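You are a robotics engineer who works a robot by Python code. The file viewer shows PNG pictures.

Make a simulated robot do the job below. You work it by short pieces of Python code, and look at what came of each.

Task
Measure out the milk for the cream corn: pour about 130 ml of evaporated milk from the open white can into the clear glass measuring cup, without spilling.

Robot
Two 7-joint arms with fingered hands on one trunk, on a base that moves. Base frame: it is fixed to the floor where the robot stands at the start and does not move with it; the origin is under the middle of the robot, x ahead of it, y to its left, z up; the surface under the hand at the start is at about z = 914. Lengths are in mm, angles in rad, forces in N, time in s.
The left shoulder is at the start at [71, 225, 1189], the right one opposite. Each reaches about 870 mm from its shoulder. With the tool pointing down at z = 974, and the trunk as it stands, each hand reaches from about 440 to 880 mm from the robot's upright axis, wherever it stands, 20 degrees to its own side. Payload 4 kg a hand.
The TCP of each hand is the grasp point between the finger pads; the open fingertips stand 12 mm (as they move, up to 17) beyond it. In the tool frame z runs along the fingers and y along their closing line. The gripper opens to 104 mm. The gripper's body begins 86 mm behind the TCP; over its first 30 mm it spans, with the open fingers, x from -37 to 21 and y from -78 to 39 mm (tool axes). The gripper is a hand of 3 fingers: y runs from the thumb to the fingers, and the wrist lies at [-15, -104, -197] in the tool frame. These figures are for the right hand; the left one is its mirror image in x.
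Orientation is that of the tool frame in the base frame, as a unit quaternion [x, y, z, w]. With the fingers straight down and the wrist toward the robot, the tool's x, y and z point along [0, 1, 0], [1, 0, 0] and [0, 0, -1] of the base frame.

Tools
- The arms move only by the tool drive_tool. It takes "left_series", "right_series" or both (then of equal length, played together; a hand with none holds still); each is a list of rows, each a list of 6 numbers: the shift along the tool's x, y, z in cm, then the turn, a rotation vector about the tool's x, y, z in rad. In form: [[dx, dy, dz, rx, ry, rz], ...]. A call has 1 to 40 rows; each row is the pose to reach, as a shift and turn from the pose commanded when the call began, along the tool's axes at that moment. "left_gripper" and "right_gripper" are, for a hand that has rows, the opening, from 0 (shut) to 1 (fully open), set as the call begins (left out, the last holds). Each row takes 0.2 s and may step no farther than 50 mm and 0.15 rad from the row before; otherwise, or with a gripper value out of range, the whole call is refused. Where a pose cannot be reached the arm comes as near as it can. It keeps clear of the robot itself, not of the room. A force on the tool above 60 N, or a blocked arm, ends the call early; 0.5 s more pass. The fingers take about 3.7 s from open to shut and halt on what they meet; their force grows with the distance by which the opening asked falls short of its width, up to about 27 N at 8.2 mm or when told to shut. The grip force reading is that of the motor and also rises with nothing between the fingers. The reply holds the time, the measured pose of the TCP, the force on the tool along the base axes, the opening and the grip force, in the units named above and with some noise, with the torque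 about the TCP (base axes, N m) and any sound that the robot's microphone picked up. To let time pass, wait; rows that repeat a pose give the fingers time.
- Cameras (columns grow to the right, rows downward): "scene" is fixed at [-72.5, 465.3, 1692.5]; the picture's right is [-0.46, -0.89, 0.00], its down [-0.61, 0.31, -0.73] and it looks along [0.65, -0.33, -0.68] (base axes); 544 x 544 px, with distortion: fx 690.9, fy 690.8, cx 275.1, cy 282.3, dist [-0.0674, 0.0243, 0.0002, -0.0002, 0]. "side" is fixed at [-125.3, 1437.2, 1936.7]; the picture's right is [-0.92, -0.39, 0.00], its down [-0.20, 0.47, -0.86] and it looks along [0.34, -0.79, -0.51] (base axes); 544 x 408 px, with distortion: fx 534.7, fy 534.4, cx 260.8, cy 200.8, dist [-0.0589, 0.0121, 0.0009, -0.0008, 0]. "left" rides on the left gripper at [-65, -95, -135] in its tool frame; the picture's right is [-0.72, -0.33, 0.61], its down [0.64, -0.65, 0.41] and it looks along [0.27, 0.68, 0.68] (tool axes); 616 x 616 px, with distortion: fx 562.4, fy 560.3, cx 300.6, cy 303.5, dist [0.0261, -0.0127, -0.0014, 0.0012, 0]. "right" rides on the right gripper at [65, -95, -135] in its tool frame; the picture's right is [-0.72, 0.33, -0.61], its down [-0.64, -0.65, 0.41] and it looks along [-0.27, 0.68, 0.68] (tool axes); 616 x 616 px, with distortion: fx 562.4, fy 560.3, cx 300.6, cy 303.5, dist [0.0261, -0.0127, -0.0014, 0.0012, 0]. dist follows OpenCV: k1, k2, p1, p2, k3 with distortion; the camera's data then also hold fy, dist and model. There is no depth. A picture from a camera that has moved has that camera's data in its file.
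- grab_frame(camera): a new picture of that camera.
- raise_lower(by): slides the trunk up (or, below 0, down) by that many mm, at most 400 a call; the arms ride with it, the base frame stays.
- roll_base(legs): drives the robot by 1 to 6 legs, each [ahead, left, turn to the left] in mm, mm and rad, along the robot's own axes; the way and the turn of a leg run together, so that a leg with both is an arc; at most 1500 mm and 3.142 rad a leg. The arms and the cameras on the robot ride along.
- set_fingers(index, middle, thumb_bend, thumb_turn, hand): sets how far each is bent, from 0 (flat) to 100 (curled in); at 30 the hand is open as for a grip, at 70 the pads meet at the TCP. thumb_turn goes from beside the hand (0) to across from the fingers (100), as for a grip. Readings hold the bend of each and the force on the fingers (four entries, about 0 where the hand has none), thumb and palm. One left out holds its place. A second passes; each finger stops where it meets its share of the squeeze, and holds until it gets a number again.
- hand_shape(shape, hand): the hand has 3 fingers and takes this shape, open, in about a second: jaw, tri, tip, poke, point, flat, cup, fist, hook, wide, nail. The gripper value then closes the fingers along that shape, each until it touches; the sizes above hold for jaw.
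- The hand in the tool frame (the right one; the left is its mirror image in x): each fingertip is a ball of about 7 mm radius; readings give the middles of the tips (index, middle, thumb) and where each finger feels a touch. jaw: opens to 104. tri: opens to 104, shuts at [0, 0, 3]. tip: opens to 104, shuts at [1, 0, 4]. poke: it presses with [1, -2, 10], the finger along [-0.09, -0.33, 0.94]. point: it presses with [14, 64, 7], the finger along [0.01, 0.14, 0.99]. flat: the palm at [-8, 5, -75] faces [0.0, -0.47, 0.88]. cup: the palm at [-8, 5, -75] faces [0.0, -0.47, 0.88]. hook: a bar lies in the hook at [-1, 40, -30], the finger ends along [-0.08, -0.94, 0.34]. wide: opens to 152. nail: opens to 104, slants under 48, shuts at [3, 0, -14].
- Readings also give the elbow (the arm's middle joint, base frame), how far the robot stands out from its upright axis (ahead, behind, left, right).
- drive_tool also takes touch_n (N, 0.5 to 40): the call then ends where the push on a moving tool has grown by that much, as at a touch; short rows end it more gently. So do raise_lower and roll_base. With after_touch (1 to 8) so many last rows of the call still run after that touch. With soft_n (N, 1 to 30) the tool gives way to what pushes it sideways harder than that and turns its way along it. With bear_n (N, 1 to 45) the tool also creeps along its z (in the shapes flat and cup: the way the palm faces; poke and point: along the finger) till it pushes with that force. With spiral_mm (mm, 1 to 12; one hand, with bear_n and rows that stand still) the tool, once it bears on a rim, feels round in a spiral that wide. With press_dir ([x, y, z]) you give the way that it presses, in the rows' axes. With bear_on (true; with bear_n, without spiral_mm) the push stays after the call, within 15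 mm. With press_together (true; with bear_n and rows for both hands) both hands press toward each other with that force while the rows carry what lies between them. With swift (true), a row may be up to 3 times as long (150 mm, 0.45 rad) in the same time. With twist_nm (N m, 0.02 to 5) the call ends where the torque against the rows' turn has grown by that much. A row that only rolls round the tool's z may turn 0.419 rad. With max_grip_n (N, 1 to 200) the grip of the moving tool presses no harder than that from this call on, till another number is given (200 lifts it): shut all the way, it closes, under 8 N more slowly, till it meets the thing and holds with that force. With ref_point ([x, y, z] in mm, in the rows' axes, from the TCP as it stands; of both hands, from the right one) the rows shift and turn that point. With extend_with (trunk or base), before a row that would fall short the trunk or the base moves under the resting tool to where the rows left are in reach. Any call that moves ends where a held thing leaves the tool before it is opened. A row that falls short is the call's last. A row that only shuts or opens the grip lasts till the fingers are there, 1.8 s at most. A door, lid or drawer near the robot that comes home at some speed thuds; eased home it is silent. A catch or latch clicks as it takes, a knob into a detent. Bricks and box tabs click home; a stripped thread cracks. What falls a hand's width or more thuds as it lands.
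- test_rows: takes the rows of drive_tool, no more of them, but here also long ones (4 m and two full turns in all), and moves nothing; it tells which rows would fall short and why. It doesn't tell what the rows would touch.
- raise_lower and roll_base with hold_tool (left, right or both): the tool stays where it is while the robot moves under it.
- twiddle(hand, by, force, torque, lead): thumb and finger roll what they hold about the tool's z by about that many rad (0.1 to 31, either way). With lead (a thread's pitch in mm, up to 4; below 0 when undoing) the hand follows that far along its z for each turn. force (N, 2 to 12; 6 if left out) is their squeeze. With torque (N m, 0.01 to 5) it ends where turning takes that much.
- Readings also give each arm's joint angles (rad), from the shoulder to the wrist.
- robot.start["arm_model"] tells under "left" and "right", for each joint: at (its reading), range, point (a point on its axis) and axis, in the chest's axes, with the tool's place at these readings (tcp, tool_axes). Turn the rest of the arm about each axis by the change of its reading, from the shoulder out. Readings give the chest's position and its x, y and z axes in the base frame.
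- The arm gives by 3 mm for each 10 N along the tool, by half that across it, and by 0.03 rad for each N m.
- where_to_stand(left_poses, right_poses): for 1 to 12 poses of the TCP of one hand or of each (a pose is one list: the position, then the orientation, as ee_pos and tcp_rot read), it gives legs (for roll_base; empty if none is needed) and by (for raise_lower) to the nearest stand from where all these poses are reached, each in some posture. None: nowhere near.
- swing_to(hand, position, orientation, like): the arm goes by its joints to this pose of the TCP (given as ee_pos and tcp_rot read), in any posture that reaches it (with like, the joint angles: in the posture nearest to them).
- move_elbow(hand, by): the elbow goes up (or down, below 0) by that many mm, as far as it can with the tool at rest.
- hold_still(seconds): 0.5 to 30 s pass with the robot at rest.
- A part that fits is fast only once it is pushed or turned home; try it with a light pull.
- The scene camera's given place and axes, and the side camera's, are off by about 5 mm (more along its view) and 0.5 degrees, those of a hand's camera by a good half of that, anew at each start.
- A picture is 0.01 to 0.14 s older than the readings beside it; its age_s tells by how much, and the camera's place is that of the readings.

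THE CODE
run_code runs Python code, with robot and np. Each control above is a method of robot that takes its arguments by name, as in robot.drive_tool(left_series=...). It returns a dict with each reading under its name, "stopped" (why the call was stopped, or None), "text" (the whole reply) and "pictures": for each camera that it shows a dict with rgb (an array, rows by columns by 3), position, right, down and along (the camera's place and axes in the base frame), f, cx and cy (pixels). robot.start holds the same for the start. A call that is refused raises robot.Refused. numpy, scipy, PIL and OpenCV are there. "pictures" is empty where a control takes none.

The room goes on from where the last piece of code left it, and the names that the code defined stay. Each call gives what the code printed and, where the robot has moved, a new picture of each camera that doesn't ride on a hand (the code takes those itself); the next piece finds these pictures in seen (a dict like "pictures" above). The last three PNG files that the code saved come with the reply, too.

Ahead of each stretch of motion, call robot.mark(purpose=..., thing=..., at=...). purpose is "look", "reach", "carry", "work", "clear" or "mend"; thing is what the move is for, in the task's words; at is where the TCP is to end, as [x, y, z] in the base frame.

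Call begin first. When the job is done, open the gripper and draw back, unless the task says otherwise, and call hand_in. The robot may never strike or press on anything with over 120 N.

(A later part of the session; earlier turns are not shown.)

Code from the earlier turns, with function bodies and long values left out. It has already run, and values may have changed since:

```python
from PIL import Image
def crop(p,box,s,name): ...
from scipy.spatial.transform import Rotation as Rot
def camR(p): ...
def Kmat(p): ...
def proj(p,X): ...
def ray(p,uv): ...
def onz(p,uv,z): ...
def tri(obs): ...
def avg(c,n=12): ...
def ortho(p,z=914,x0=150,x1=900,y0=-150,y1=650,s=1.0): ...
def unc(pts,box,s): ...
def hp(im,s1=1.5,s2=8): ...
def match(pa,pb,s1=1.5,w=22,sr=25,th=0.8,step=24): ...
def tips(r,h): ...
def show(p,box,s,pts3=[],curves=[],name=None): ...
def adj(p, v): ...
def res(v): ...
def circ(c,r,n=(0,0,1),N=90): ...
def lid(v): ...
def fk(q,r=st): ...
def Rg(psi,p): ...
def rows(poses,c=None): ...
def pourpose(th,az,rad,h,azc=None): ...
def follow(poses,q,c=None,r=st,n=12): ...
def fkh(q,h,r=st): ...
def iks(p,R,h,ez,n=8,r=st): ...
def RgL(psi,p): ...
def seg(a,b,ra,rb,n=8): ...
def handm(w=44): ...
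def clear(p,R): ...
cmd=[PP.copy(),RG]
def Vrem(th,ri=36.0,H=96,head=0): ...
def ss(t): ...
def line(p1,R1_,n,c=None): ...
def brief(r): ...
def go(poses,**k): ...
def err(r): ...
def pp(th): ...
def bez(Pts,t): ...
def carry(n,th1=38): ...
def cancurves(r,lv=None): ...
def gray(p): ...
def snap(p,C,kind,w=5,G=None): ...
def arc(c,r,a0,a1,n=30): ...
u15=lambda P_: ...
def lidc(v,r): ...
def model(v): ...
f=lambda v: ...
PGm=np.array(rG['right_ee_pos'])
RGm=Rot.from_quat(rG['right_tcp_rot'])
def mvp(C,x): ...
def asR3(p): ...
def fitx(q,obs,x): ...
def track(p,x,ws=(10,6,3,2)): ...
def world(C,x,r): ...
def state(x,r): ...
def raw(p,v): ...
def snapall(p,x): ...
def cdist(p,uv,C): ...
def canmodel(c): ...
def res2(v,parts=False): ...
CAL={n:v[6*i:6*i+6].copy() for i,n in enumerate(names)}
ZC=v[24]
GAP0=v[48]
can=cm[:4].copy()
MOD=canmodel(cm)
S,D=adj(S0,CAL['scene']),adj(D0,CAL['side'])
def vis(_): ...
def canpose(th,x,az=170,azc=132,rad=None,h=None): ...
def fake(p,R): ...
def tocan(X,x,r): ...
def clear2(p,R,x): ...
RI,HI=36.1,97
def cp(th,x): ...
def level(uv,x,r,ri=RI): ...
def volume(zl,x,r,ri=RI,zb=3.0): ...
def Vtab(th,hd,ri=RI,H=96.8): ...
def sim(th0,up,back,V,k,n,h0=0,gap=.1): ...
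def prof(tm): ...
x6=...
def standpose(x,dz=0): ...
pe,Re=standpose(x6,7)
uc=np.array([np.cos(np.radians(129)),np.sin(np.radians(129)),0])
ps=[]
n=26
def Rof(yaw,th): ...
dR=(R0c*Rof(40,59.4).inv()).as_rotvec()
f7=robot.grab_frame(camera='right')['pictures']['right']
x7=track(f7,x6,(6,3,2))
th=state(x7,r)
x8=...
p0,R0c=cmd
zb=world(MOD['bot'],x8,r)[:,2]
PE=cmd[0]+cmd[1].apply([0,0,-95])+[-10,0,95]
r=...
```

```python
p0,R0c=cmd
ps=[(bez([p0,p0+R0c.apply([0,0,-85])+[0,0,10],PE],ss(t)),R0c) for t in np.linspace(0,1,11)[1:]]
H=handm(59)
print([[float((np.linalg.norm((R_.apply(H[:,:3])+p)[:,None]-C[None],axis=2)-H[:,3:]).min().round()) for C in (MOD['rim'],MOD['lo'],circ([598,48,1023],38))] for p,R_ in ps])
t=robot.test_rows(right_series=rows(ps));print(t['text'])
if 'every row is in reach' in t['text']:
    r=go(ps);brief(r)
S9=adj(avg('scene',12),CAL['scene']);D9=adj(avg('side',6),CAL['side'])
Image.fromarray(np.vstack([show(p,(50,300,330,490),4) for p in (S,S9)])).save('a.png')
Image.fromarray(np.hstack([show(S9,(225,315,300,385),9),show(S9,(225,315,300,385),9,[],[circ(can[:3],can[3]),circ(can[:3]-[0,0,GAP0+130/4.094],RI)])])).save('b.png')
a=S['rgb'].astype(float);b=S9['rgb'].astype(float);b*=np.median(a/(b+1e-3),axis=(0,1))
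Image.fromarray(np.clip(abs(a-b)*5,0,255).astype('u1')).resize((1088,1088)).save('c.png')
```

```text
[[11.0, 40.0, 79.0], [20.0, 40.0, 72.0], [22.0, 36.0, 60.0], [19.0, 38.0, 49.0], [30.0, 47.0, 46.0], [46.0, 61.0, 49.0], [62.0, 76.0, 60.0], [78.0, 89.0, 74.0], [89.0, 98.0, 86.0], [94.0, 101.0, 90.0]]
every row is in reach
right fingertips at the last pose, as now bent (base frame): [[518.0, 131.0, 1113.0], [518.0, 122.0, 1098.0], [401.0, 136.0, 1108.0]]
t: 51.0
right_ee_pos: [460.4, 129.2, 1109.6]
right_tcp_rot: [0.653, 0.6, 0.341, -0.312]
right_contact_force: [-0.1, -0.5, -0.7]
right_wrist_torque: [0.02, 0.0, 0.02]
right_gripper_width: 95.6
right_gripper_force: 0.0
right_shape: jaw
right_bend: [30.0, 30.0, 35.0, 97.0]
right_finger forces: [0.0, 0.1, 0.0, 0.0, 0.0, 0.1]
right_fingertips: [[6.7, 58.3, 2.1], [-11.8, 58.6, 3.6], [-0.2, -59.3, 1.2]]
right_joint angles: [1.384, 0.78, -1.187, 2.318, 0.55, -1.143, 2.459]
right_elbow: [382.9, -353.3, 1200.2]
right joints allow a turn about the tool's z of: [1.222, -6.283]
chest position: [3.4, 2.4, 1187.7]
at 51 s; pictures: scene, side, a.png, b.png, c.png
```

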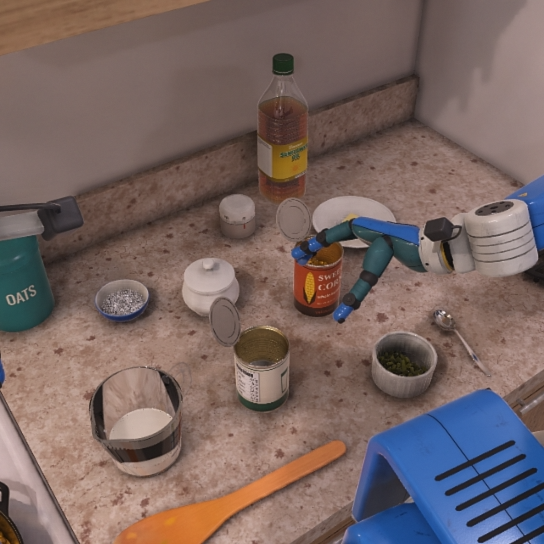

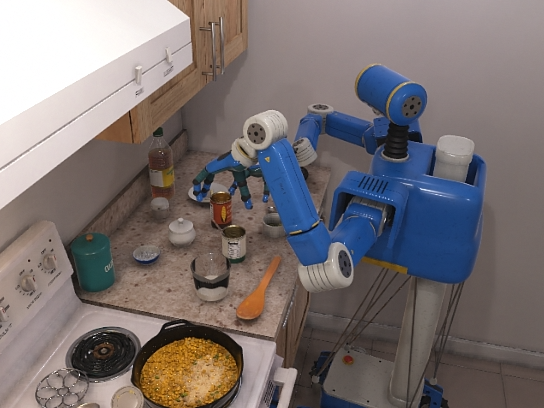

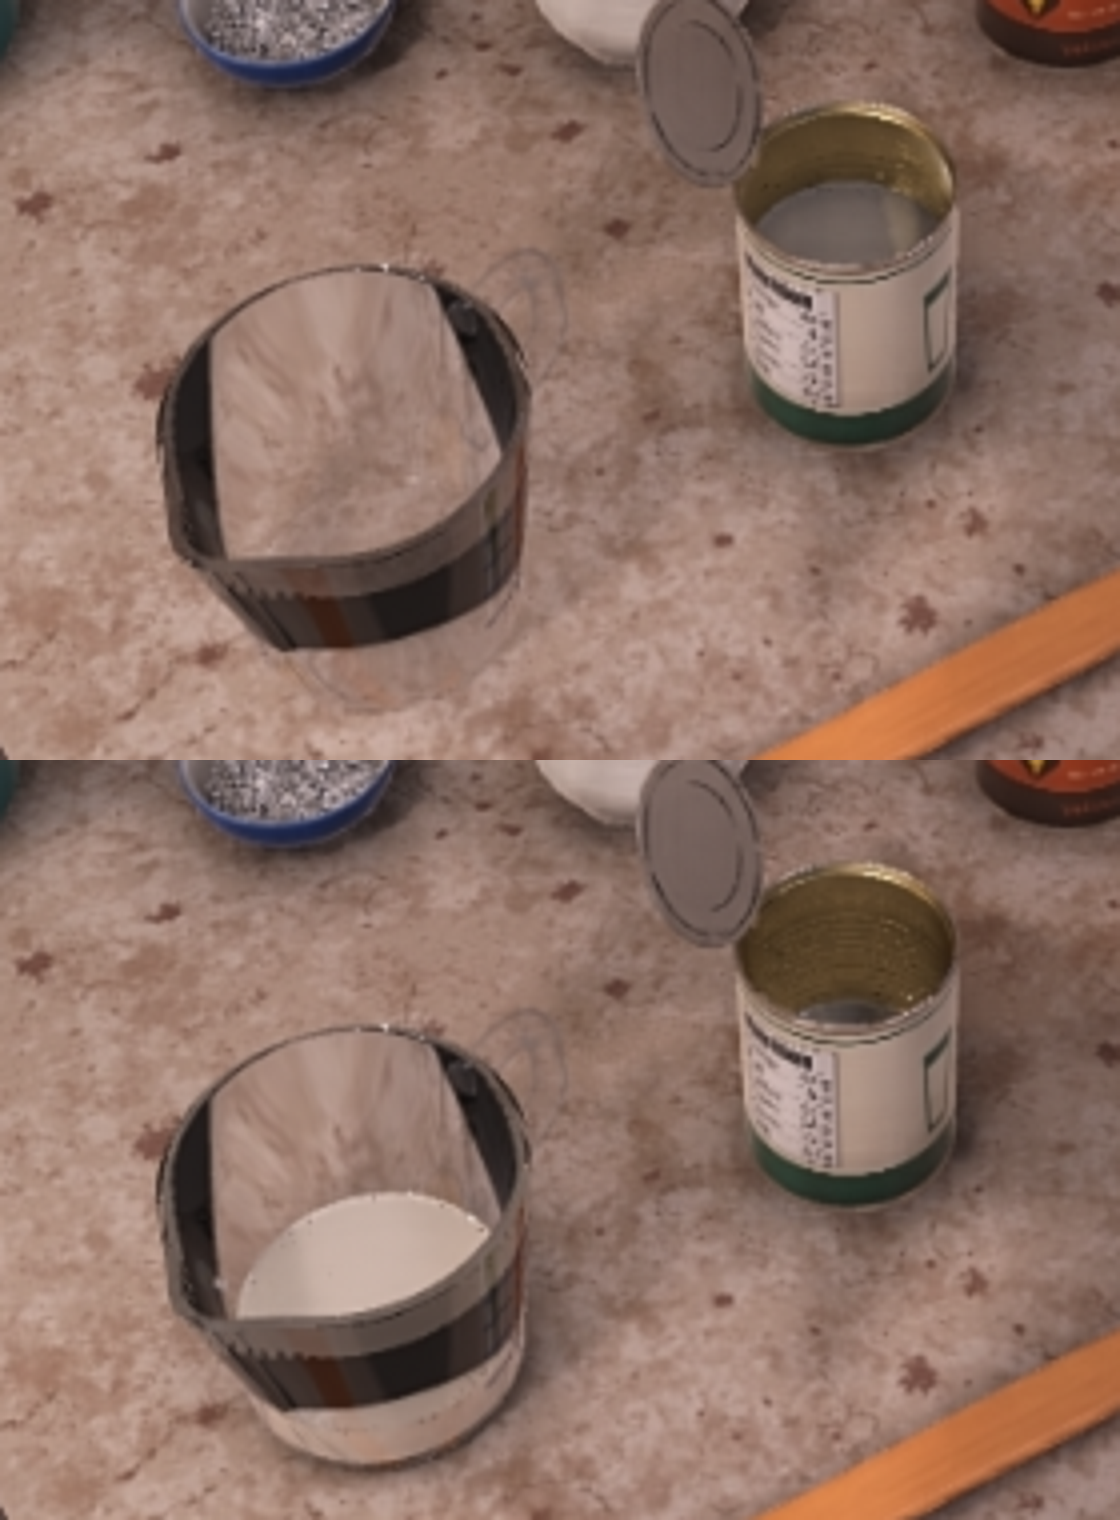

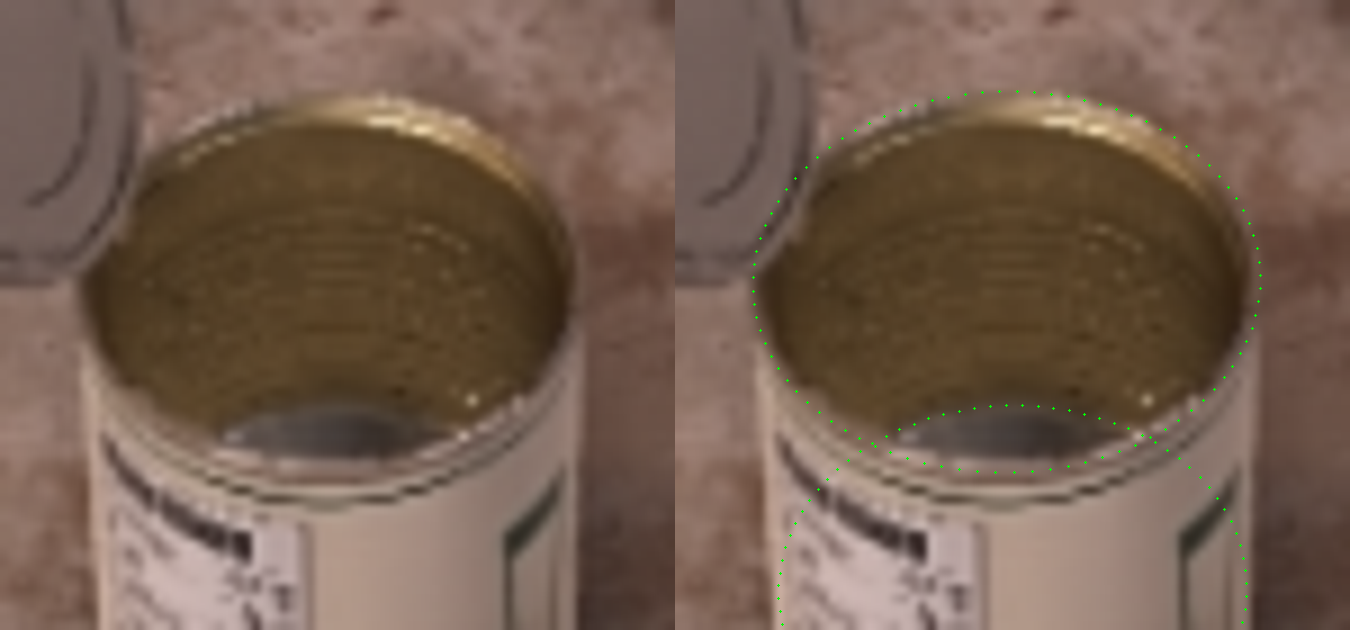

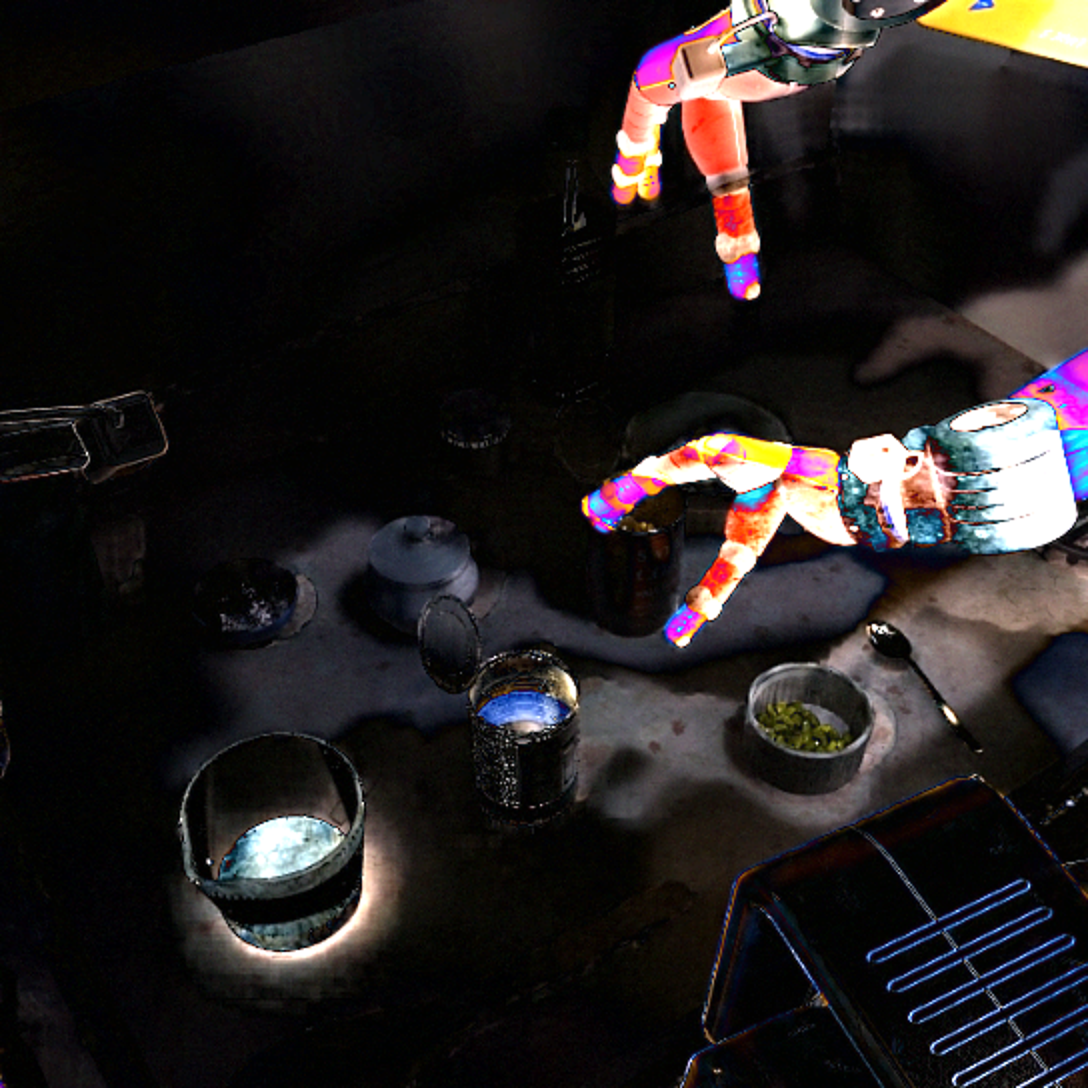

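Request:
hand_in()

```text
Handed in.
```

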